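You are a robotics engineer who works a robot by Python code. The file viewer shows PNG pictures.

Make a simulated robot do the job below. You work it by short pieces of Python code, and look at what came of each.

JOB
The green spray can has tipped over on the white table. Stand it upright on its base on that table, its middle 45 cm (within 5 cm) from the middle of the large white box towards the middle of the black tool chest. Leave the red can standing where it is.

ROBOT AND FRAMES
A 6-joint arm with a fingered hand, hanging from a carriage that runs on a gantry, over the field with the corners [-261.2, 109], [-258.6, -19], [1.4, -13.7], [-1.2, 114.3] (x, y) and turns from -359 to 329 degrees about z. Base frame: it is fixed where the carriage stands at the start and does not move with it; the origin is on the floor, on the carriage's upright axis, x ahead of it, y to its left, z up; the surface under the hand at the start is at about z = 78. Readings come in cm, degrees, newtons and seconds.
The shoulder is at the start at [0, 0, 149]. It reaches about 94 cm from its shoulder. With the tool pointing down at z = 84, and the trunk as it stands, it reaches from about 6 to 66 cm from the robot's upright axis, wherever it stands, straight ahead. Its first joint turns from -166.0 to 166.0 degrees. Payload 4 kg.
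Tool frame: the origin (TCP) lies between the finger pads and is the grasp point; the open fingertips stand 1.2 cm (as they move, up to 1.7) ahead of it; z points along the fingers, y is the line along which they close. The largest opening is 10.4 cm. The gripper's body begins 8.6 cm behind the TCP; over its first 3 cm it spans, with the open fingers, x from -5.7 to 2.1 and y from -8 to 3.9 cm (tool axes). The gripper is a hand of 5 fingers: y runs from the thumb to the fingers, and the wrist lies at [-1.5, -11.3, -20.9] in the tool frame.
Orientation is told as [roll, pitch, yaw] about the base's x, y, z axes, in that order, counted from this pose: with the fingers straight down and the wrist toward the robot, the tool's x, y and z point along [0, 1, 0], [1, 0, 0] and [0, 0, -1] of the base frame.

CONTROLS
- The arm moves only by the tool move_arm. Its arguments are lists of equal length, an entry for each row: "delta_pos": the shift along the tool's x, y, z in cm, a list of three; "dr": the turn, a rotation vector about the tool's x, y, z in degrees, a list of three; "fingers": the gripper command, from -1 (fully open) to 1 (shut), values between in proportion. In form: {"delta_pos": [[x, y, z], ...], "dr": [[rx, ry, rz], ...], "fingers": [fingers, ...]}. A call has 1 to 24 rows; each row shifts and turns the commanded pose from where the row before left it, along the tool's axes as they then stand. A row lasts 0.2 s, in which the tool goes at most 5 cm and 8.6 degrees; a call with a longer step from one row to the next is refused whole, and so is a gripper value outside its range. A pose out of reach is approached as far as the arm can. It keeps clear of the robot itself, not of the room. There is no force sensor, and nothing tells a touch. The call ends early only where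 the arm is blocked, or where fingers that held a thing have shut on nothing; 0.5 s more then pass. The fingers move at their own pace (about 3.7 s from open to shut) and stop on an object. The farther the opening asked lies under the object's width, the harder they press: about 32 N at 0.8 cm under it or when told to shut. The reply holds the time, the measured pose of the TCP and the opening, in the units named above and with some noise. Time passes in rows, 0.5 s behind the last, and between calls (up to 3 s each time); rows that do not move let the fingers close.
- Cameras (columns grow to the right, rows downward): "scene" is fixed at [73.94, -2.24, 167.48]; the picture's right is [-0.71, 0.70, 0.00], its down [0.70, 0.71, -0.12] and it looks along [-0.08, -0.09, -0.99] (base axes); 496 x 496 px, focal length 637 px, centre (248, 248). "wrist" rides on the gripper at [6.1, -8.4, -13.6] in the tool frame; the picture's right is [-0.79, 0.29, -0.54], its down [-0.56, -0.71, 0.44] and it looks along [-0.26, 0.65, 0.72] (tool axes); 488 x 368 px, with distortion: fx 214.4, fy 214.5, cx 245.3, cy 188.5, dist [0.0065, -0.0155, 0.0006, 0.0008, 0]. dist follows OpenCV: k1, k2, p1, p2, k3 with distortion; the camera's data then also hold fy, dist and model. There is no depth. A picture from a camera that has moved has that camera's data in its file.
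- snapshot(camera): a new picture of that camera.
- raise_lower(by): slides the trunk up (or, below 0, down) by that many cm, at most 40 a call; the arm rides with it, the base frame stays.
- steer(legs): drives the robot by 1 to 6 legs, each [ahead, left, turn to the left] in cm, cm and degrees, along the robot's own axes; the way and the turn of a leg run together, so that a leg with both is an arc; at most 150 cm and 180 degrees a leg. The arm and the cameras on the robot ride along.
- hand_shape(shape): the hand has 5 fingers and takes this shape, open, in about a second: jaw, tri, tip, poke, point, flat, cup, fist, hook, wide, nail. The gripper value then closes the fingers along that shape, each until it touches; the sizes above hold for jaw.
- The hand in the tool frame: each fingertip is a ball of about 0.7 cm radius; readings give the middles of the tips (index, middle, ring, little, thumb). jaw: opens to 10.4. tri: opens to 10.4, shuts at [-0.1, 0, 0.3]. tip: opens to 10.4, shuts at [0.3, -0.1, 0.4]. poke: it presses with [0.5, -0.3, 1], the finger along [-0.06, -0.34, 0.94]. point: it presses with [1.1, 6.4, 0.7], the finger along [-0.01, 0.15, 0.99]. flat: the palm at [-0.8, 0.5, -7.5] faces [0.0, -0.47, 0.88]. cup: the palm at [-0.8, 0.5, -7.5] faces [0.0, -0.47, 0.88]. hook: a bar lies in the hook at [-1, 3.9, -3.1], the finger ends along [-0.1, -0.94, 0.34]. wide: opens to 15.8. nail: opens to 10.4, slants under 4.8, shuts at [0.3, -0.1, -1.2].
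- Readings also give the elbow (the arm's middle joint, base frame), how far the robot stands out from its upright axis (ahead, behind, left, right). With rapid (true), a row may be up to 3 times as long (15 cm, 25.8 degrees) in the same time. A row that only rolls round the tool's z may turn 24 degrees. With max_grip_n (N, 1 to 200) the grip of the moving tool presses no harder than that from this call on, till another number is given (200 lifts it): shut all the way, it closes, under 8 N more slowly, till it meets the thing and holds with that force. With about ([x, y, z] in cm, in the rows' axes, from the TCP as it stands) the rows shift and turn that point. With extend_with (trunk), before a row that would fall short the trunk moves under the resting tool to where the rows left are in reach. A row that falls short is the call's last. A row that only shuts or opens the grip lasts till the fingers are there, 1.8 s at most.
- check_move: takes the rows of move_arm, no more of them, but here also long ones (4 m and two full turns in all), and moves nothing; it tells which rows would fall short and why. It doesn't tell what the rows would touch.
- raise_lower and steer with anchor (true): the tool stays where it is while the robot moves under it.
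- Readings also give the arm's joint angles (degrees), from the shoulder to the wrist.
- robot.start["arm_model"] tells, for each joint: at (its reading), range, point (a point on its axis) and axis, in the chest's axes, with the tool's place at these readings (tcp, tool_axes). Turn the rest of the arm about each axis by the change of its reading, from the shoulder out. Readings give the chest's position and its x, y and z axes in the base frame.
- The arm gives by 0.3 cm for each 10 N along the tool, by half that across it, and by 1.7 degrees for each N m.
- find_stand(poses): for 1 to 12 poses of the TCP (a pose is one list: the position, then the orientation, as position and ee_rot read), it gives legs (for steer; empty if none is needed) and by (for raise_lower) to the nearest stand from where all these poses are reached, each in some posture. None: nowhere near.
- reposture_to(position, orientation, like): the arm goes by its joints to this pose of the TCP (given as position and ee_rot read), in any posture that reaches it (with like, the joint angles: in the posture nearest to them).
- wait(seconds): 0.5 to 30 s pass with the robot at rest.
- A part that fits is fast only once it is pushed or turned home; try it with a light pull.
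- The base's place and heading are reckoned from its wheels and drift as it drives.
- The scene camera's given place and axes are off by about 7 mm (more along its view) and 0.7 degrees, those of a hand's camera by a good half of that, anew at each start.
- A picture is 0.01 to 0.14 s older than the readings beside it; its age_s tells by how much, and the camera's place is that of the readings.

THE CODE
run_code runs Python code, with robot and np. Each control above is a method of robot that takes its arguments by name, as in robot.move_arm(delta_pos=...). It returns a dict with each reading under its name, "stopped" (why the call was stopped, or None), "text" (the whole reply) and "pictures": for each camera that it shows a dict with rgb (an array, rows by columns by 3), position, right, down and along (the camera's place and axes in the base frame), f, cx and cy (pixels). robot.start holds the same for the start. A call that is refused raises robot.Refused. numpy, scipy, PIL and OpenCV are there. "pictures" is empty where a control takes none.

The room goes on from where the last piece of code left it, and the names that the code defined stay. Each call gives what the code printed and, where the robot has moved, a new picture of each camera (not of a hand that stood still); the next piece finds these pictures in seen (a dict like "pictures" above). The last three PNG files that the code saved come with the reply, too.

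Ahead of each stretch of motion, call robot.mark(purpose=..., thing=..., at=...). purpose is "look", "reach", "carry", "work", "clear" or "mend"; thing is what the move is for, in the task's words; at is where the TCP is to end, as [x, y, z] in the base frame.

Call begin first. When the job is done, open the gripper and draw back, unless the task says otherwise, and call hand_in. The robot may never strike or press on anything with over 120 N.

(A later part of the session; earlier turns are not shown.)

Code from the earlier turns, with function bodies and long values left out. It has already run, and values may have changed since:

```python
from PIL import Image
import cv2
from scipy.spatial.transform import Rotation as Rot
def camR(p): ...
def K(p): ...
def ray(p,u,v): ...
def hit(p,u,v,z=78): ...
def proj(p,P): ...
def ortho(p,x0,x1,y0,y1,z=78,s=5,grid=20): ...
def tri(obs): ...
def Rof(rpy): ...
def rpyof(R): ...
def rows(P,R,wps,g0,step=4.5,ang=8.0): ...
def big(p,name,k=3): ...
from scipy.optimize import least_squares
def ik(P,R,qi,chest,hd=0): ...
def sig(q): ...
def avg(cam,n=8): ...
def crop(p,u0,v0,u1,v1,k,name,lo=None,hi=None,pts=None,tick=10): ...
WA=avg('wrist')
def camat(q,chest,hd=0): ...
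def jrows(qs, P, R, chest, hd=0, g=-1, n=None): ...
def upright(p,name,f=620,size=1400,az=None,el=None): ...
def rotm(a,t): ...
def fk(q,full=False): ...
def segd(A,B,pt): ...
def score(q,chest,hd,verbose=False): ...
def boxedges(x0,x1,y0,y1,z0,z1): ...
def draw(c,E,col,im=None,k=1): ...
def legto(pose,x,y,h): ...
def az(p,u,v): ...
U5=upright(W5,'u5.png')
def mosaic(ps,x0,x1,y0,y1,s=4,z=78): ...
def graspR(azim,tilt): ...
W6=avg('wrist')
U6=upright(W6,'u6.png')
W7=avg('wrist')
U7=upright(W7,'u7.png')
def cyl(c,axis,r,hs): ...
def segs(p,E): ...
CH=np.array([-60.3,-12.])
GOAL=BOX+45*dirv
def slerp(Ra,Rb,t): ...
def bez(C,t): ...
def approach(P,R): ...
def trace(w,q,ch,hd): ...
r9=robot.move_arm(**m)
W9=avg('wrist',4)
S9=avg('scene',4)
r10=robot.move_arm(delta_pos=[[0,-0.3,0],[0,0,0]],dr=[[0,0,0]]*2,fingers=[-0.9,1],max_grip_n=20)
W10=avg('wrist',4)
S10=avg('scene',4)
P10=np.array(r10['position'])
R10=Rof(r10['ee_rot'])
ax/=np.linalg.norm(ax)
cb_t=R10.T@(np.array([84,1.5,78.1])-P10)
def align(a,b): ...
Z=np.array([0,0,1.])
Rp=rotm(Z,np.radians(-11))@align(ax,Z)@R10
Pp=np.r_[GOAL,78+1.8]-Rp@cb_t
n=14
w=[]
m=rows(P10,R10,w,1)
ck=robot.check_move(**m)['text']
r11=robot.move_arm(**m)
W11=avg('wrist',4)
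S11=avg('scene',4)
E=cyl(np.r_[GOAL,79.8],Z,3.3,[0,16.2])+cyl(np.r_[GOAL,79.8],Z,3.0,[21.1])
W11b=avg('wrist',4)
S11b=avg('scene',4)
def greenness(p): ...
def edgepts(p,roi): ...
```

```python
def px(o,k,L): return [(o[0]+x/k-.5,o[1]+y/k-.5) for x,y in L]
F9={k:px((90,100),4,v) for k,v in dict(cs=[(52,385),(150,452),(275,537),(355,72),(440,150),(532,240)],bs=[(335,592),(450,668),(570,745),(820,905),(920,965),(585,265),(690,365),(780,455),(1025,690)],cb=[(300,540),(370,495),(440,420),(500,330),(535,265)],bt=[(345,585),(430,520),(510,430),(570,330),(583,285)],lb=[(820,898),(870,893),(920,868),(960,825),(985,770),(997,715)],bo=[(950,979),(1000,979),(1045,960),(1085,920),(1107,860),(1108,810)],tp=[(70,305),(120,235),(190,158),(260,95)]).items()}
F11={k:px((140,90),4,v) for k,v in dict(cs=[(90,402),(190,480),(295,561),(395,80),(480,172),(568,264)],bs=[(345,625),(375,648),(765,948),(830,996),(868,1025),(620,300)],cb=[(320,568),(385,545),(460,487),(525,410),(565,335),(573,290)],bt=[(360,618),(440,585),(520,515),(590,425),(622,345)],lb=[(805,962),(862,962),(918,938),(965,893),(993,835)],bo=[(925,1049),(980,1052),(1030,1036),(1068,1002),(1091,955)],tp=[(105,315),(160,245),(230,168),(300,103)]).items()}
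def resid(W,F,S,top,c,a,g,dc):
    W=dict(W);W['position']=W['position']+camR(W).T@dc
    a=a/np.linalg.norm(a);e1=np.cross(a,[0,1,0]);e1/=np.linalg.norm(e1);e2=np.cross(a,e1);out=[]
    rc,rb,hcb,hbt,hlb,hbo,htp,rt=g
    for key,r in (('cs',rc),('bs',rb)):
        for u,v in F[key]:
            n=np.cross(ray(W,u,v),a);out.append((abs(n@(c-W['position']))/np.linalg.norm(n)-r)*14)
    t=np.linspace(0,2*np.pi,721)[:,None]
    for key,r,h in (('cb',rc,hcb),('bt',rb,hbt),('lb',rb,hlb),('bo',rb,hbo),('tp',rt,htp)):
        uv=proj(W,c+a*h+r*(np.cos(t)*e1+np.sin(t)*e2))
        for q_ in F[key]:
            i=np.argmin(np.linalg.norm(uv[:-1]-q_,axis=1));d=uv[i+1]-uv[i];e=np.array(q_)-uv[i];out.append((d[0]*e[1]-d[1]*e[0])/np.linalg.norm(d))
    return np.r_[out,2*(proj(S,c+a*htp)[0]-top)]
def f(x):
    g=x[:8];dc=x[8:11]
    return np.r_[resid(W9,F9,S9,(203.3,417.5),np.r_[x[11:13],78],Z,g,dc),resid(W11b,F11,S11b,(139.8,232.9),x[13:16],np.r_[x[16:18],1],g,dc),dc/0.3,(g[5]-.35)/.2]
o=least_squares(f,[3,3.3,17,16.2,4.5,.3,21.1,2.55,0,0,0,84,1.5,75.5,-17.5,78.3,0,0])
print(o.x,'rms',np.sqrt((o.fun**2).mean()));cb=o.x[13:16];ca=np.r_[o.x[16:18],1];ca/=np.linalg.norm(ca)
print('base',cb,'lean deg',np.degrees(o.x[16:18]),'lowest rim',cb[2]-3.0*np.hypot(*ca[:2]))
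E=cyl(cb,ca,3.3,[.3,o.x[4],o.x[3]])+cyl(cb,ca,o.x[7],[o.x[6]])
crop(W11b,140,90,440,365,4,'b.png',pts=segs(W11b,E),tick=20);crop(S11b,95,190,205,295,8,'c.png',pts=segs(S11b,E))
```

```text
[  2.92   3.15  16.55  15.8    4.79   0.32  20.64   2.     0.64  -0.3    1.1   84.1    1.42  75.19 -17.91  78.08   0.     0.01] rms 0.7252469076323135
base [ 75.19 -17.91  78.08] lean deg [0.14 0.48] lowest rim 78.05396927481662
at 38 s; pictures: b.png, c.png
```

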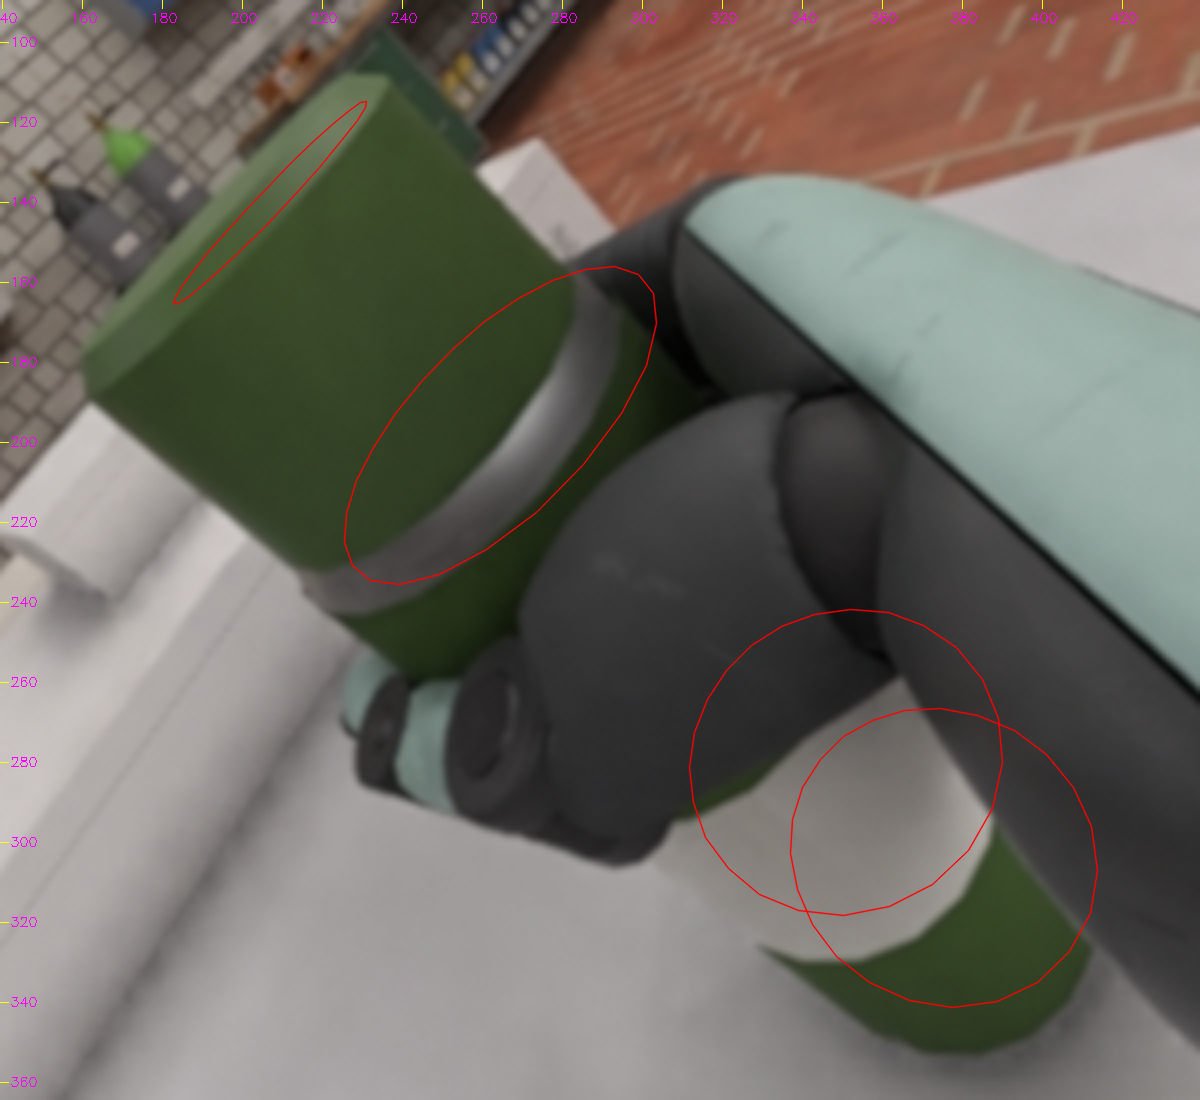

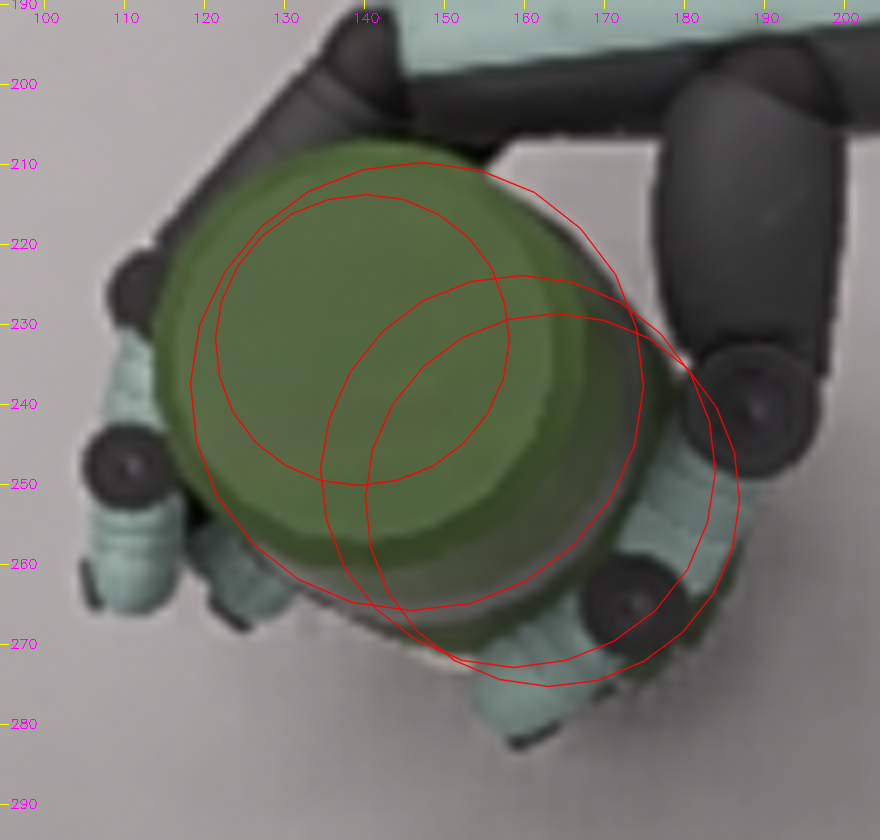

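```python
print('NR top',tri([(W9,722/2,51/2),(W11b,274.5,124.5),(U5,183,648),(U6,637,648)]))
print('NR bot',tri([(W9,762/2,115/2),(U5,193,686),(U6,638,684)]))
print('NL top',tri([(U6,388,719),(WA,247.5,73),(U7,611,890),(W11b,216/2,581/2)]))
print('NL bot',tri([(U6,396,757),(WA,235,91),(U7,611,955)]))
print('FL top',tri([(U6,332,677),(WA,266.5,39.5),(U7,698,759),(W11b,216/2,581/2)]))
U11=upright(W11b,'u11.png',az=15,el=-20,f=800)
crop(W7,150,175,300,368,6,'c1.png',90,230);crop(W6,170,60,270,175,10,'c2.png',90,230)
```

```text
NR top (array([106.8 , -45.94,  86.28]), [0.09, 0.42, 0.23, 0.16])
NR bot (array([105.  , -44.19,  78.3 ]), [0.45, 0.5, 0.14])
NL top (array([105.07,   7.48,  87.21]), [2.68, 2.47, 2.24, 7.09])
NL bot (array([103.19,   9.44,  78.64]), [0.34, 0.53, 0.58])
FL top (array([135.91,  11.5 ,  85.57]), [0.52, 0.35, 0.25, 0.29])
at 38 s; pictures: u11.png, c1.png, c2.png
```

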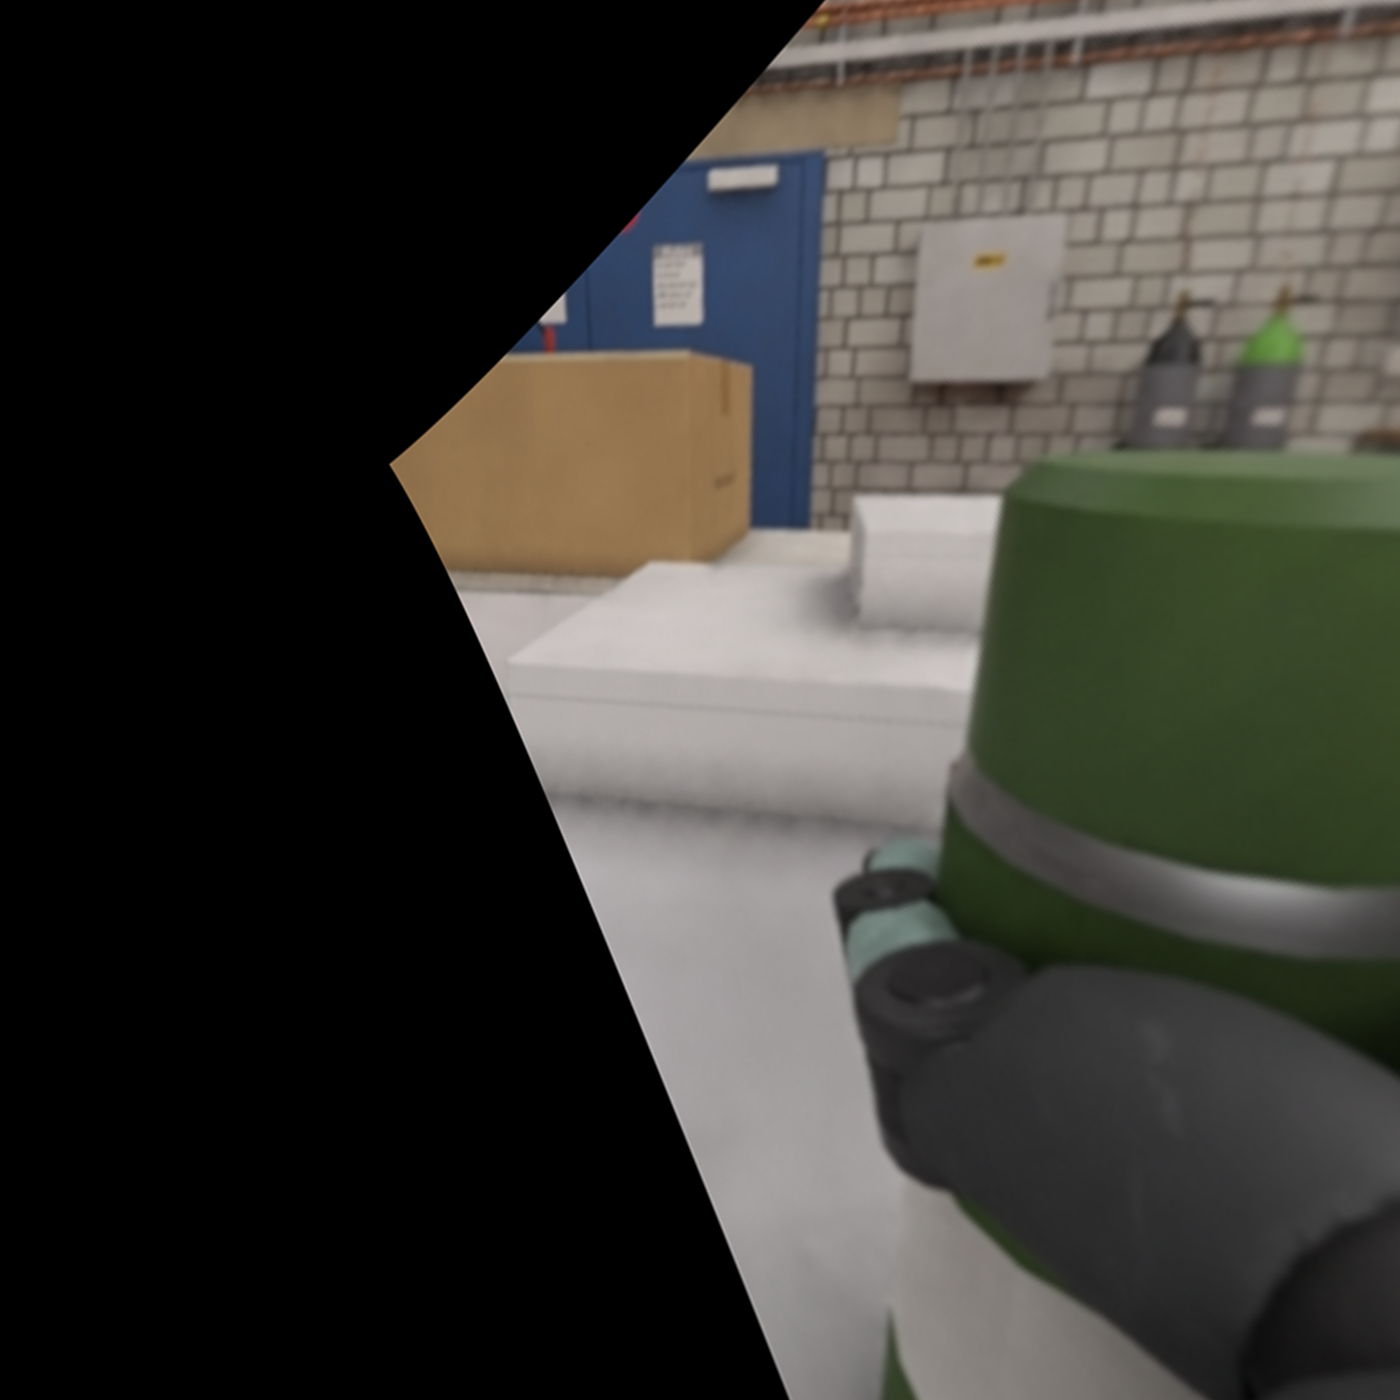

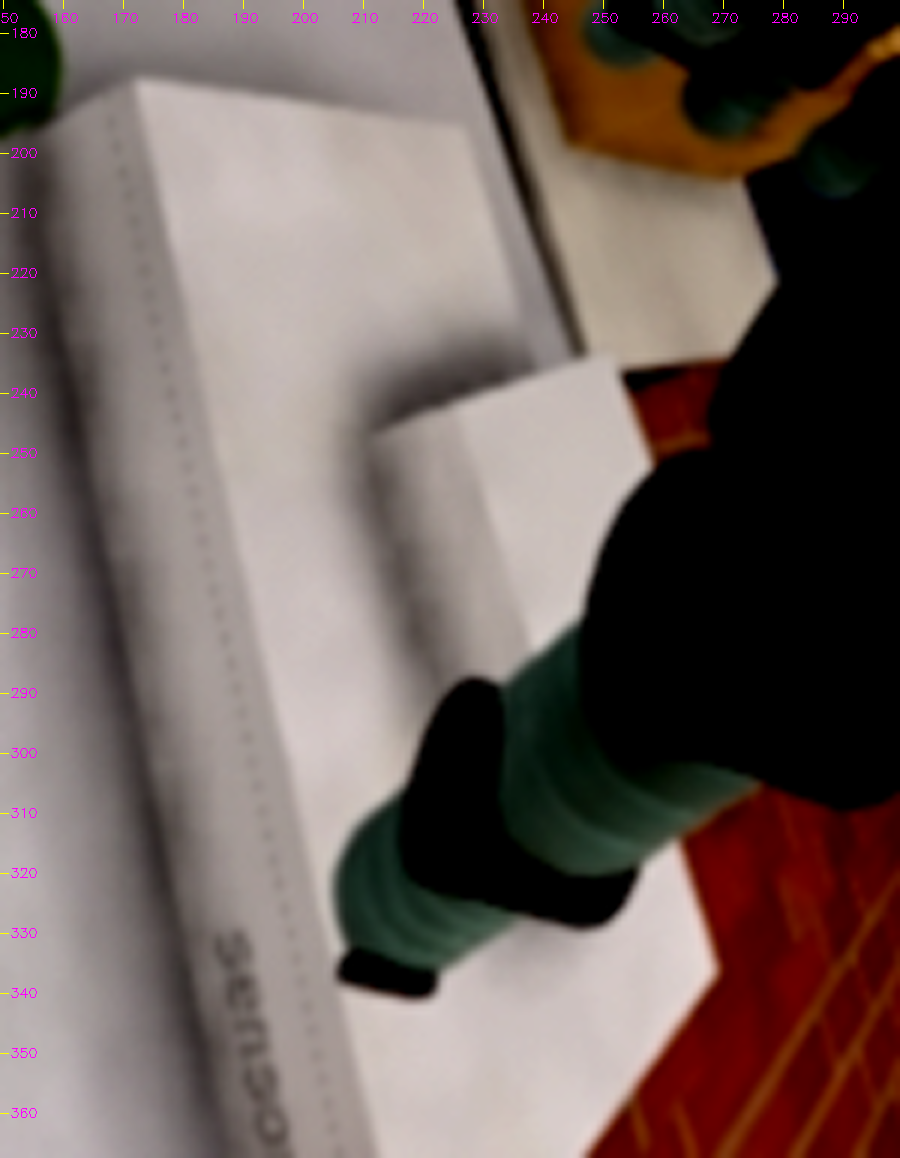

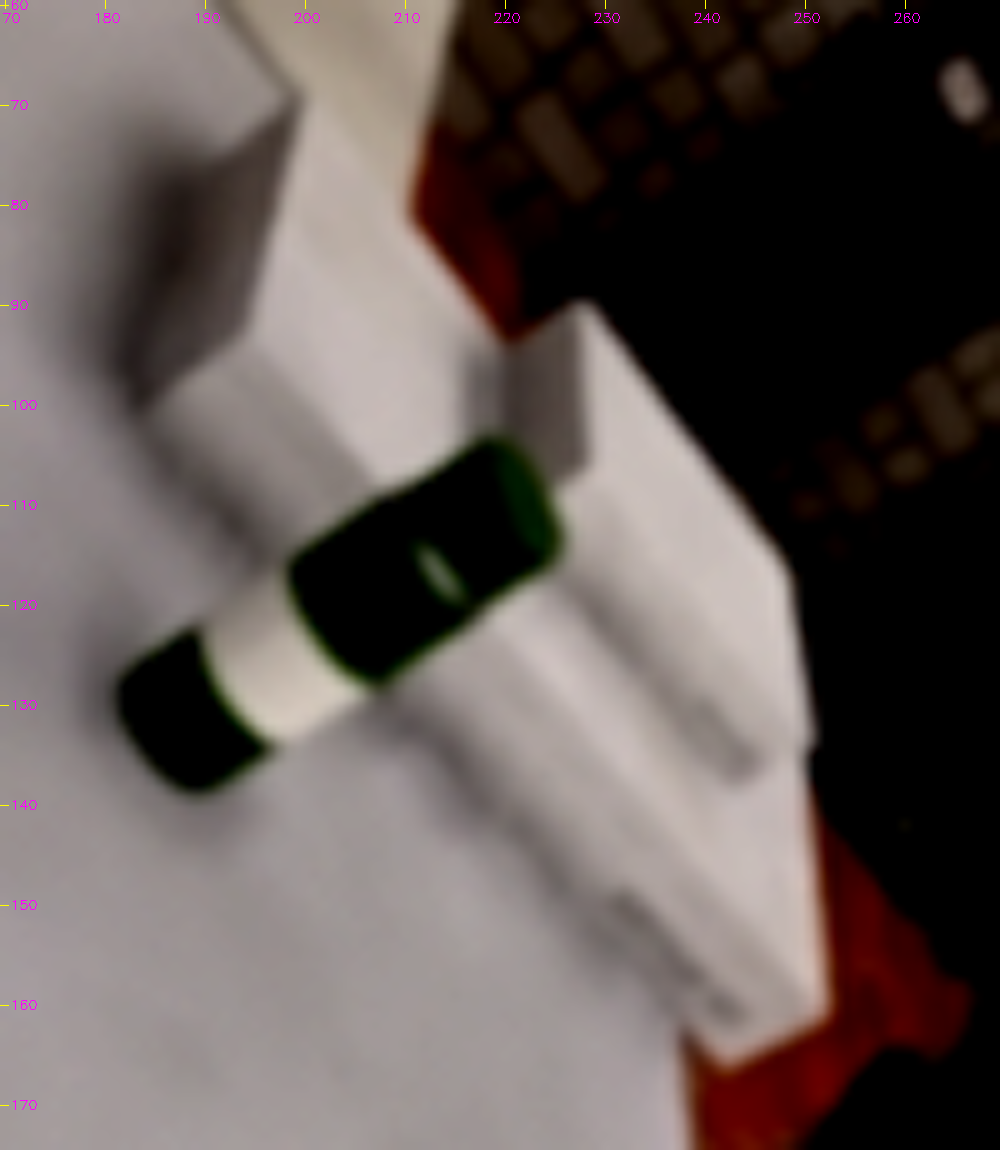

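```python
NL=tri([(U6,388,719),(WA,247.5,73),(U7,611,890),(U11,508,660)]);print(NL,hit(U7,1117,816,86.1))
BOX=np.array([121.4,-17.2]);dirv=(CH-BOX)/np.linalg.norm(CH-BOX);GOAL=BOX+45*dirv;print(GOAL,np.linalg.norm(cb[:2]-GOAL),np.linalg.norm(cb[:2]-BOX))
P11=np.array(r11['position']);R11=Rof(r11['ee_rot']);P9=np.array(r9['position']);R9=Rof(r9['ee_rot'])
print('can axis in tool at thumb height',R11.T@(cb+ca*14-P11))
cb9=P9+R9@R11.T@(cb-P11);ca9=R9@R11.T@ca
crop(S9,130,290,290,460,6,'c3.png',tick=20,pts=segs(S9,cyl(cb9,ca9,3.3,[14.5])))
```

```text
(array([104.09,   9.51,  85.83]), [0.17, 0.24, 0.22, 0.27]) [139.24 -44.81  86.1 ]
[ 76.42 -15.91] 2.345815003542265 46.21562069052959
can axis in tool at thumb height [-0.45  0.84 -3.5 ]
at 38 s; pictures: c3.png
```

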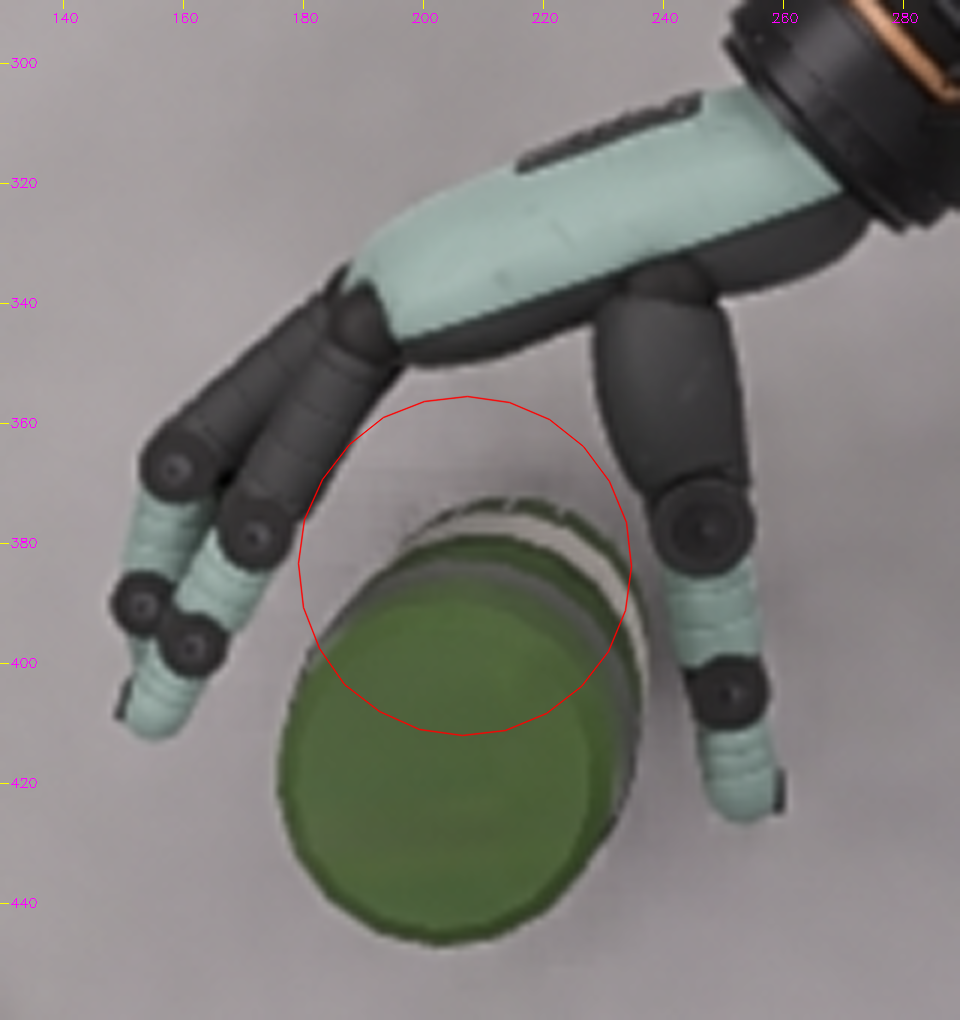

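```python
Ps=P11-[0,0,0.3]
robot.mark(purpose='carry',thing='green spray can',at=[float(x) for x in Ps.round(1)])
r12=robot.move_arm(**rows(P11,R11,[(Ps,R11,1)],1));print(r12['stopped'],r12['position'],r12['ee_rot'],r12['finger_gap'])
bk=np.array([np.cos(np.radians(22)),np.sin(np.radians(22)),0]);Pe=Ps-15*bk+[0,0,9]
robot.mark(purpose='clear',thing='green spray can',at=[float(x) for x in Pe.round(1)])
r13=robot.move_arm(delta_pos=[[0,0,0]],dr=[[0,0,0]],fingers=[-1]);print(r13['text'])
W13=avg('wrist',4);S13=avg('scene',4)
E=cyl(np.r_[cb[:2],78],Z,3.3,[0.3])+cyl(np.r_[cb[:2],78],Z,2.9,[20.8])
crop(S13,80,170,230,310,7,'c3.png',pts=segs(S13,E));big(W13,'w13.png',2)
```

```text
None [78.12, -15.48, 91.52] [80.1, -2.1, -65.0] 4.51
time: 41.2
position: [78.15, -15.58, 91.38]
ee_rot: [79.9, -1.6, -65.0]
finger_gap: 10.19
shape: jaw
fingertips: [[1.02, 6.05, 0.19], [-0.97, 5.83, 0.4], [-3.1, 5.88, 0.0], [-5.4, 5.3, -1.78], [-0.01, -5.87, 0.22]]
joint angles: [-24.0, 31.4, 0.0, 63.9, -1.6, -12.4, 82.7]
elbow: [22.5, -6.19, 94.08]
joints allow a turn about the tool's z of: [70.0, -40.0]
trunk travel left (down, up): [-19.0, 40.8]
robot x, y, heading: [0.64, -0.58, -38.5]
stands out: [76.7, 9.7, 40.1, 9.4]
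chest position: [0.65, -0.63, 124.0]
chest axes: [[0.7859, -0.6184, 0.0], [0.6184, 0.7859, -0.0001], [0.0, 0.0001, 1.0]]
at 41 s; pictures: scene, wrist, c3.png, w13.png
```

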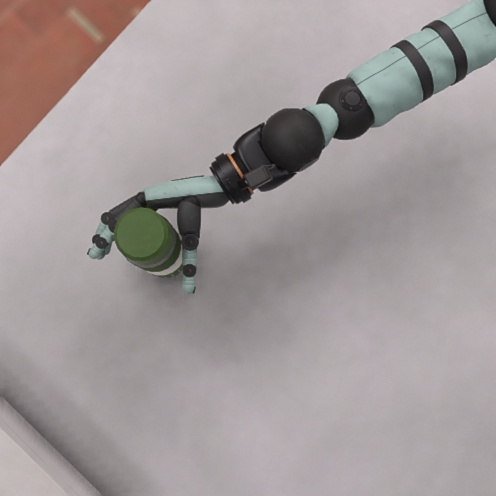

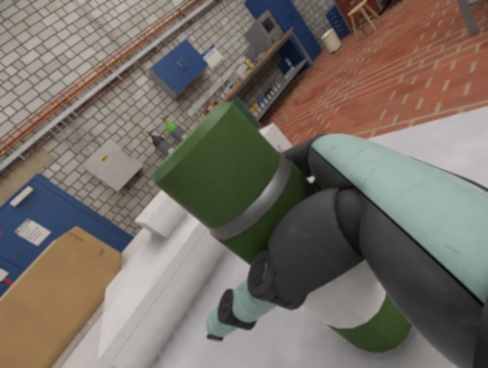

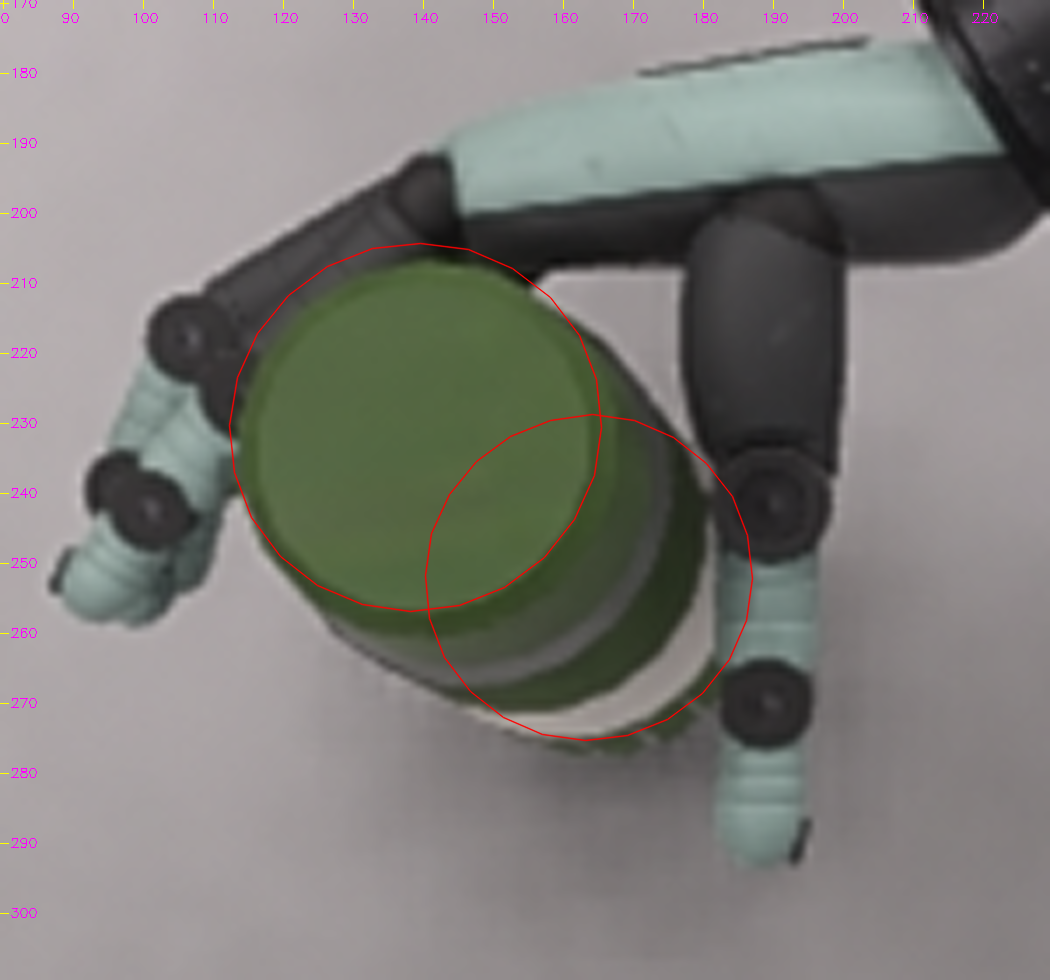

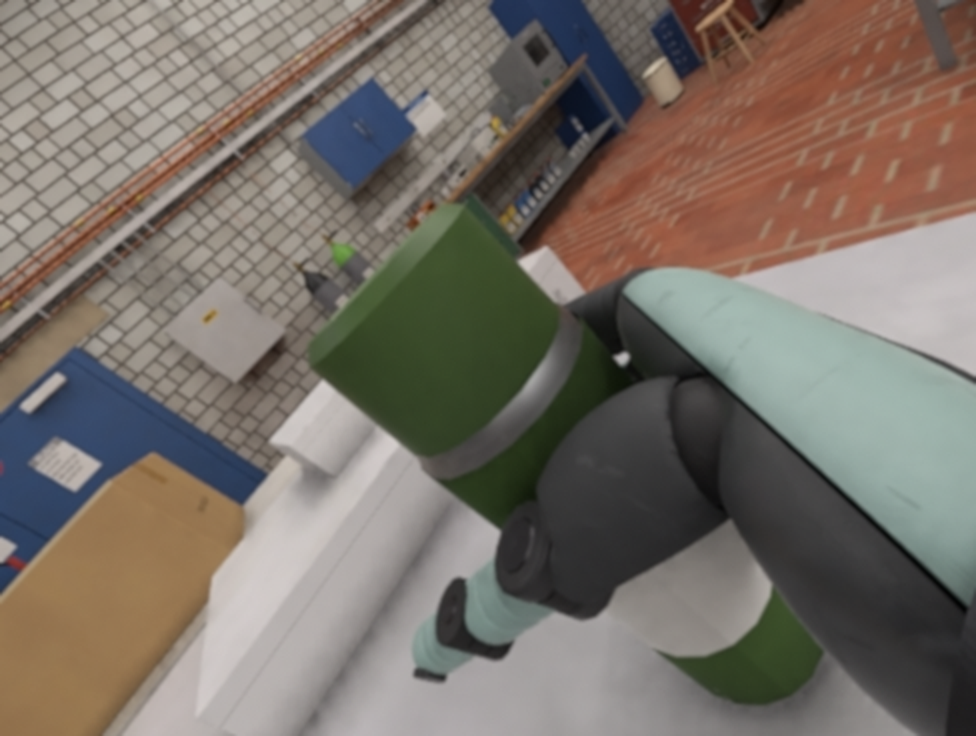

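```python
P13=np.array(r13['position']);R13=Rof(r13['ee_rot'])
bk=np.array([np.cos(np.radians(25)),np.sin(np.radians(25)),0]);Pe=P13-16*bk+[0,0,9]
C=[P13,P13-8*bk,P13-14*bk+[0,0,1],Pe]
w=[(bez(C,t),R13,-1) for t in (0.04,0.11,0.2,0.31,0.44,0.58,0.72,0.85,0.95,1)]
trace(w,r13['joint angles'],np.array(r13['chest position']),-38.2)
m=rows(P13,R13,w,-1);ck=robot.check_move(**m)['text'];print(ck);assert ck.startswith('every')
robot.mark(purpose='clear',thing='green spray can',at=[float(x) for x in Pe.round(1)])
r14=robot.move_arm(**m);print(r14['text'])
W14=avg('wrist',4);S14=avg('scene',4)
top=hit(S14,139.8,232.9,99.1);print(top,'from box',np.linalg.norm(top[:2]-BOX),'from goal',np.linalg.norm(top[:2]-GOAL))
E=cyl(np.r_[top[:2],78],Z,3.3,[0.3])+cyl(np.r_[top[:2],78],Z,2.9,[20.8])
crop(S14,80,170,230,310,6,'c3.png',pts=segs(S14,E));crop(W14,0,0,488,368,2,'w14.png',pts=segs(W14,E),tick=50)
```

```text
[ 77.29 -15.98  91.39] [-23.  30.   0.  66.  -2. -14.  83.] 0.0 -0.36 z [93.3 92.4 93.3] tip-can 11.1 tipz 86.5
[ 75.83 -16.66  91.42] [-22.  28.   0.  70.  -4. -15.  83.] 0.0 -0.38 z [92.5 92.2 93.3] tip-can 12.5 tipz 86.5
[ 74.03 -17.5   91.55] [-20.  25.   0.  75.  -6. -17.  84.] 0.0 -0.39 z [91.6 92.1 93.4] tip-can 14.3 tipz 86.6
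[ 71.98 -18.46  91.85] [-18.  23.   0.  79.  -8. -19.  84.] 0.0 -0.4 z [90.7 92.1 93.7] tip-can 16.4 tipz 86.9
[ 69.79 -19.48  92.47] [-16.  20.   0.  84. -11. -21.  85.] 0.0 -0.41 z [90.  92.4 94.3] tip-can 18.7 tipz 87.6
[ 67.72 -20.44  93.56] [-13.  18.   0.  89. -14. -24.  87.] 0.0 -0.39 z [89.4 93.2 95.4] tip-can 20.9 tipz 88.7
[ 65.98 -21.25  95.17] [-11.  17.   0.  94. -17. -27.  89.] 0.0 -0.38 z [89.1 94.4 97. ] tip-can 22.7 tipz 90.3
[ 64.7  -21.85  97.23] [ -9.  16.   0.  99. -19. -31.  91.] 0.0 -0.35 z [89.  96.  99.1] tip-can 24.1 tipz 92.3
[ 63.95 -22.2   99.23] [ -8.  17.   0. 102. -22. -34.  93.] 0.0 -0.33 z [ 89.1  97.6 101.1] tip-can 24.9 tipz 94.3
[ 63.65 -22.34 100.38] [ -7.  17.   0. 103. -23. -36.  94.] 0.0 -0.32 z [ 89.2  98.6 102.2] tip-can 25.2 tipz 95.5
every row is in reach
fingertips at the last pose, as now bent (base frame): [[66.4, -27.6, 101.6], [66.3, -27.6, 99.5], [65.6, -28.0, 97.5], [63.5, -28.4, 95.5], [61.2, -16.9, 100.1]]
time: 43.6
position: [63.57, -22.38, 100.33]
ee_rot: [79.9, -1.6, -65.1]
finger_gap: 10.23
shape: jaw
fingertips: [[1.07, 5.93, 0.31], [-0.97, 5.83, 0.4], [-3.1, 5.88, 0.0], [-5.4, 5.3, -1.78], [-0.01, -5.87, 0.22]]
joint angles: [-7.0, 17.3, 0.0, 103.3, -22.8, -35.7, 93.9]
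elbow: [13.2, -8.27, 89.47]
joints allow a turn about the tool's z of: [30.0, -90.0]
trunk travel left (down, up): [-19.0, 40.8]
robot x, y, heading: [0.64, -0.58, -38.5]
stands out: [69.4, 9.4, 25.7, 9.4]
chest position: [0.66, -0.63, 124.0]
chest axes: [[0.7858, -0.6184, 0.0001], [0.6184, 0.7858, 0.0], [-0.0001, 0.0001, 1.0]]
[ 75.3  -17.57  99.1 ] from box 46.097715305431905 from goal 1.9991951256947025
at 44 s; pictures: scene, wrist, c3.png, w14.png
```

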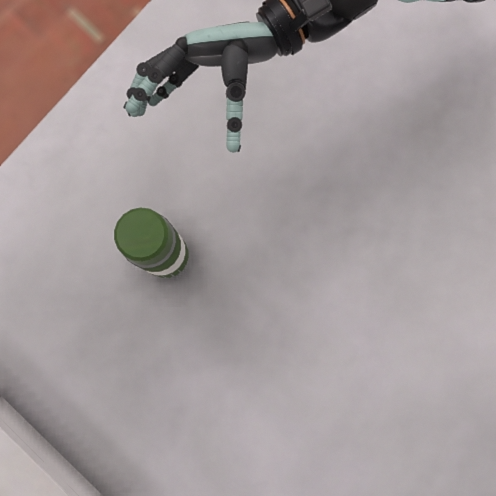

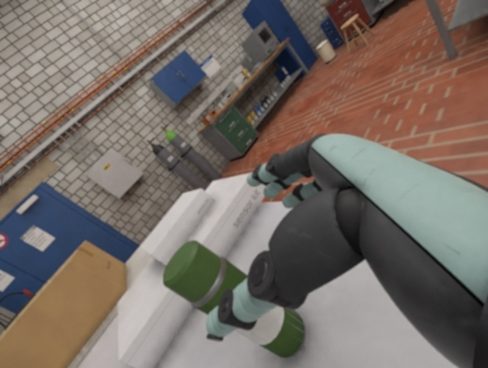

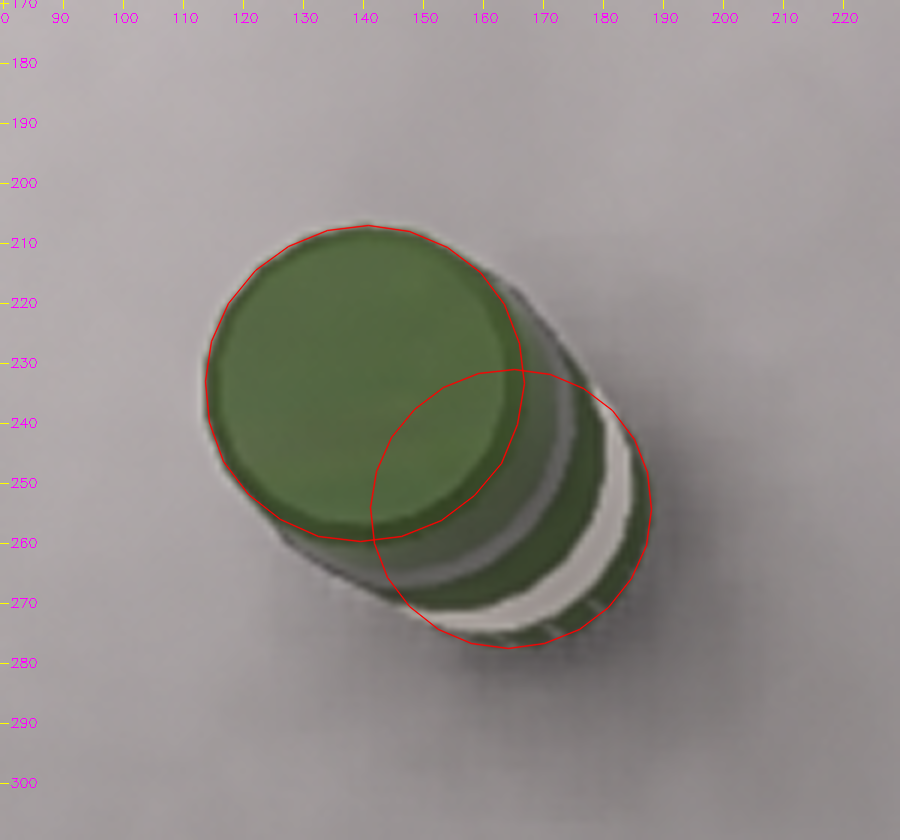

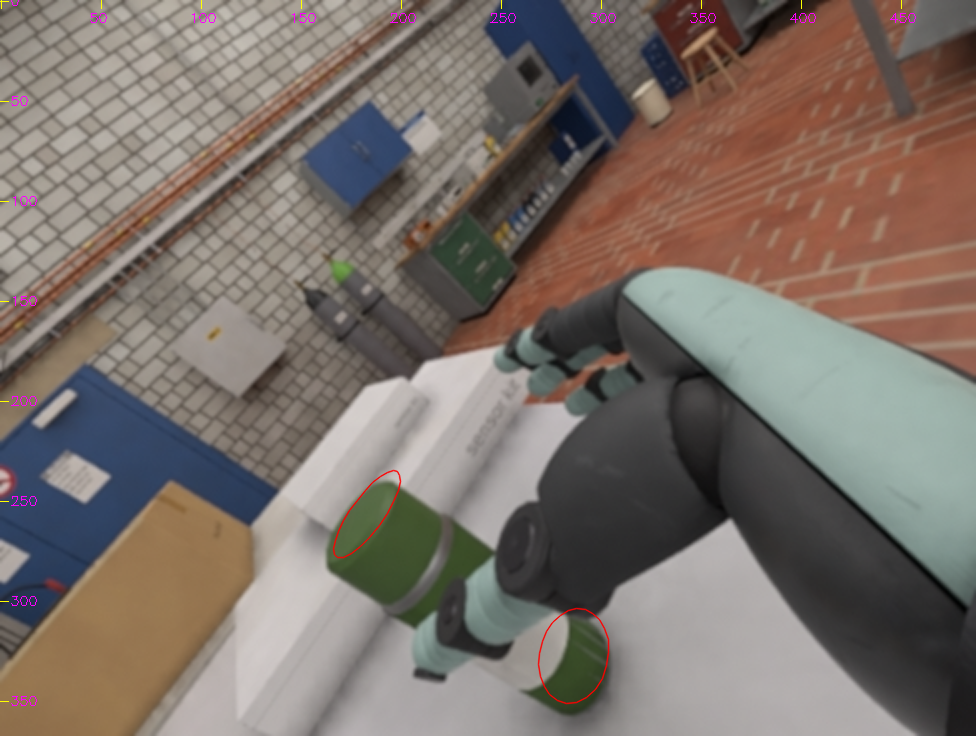

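Request:
hand_in()

```text
Handed in.
```

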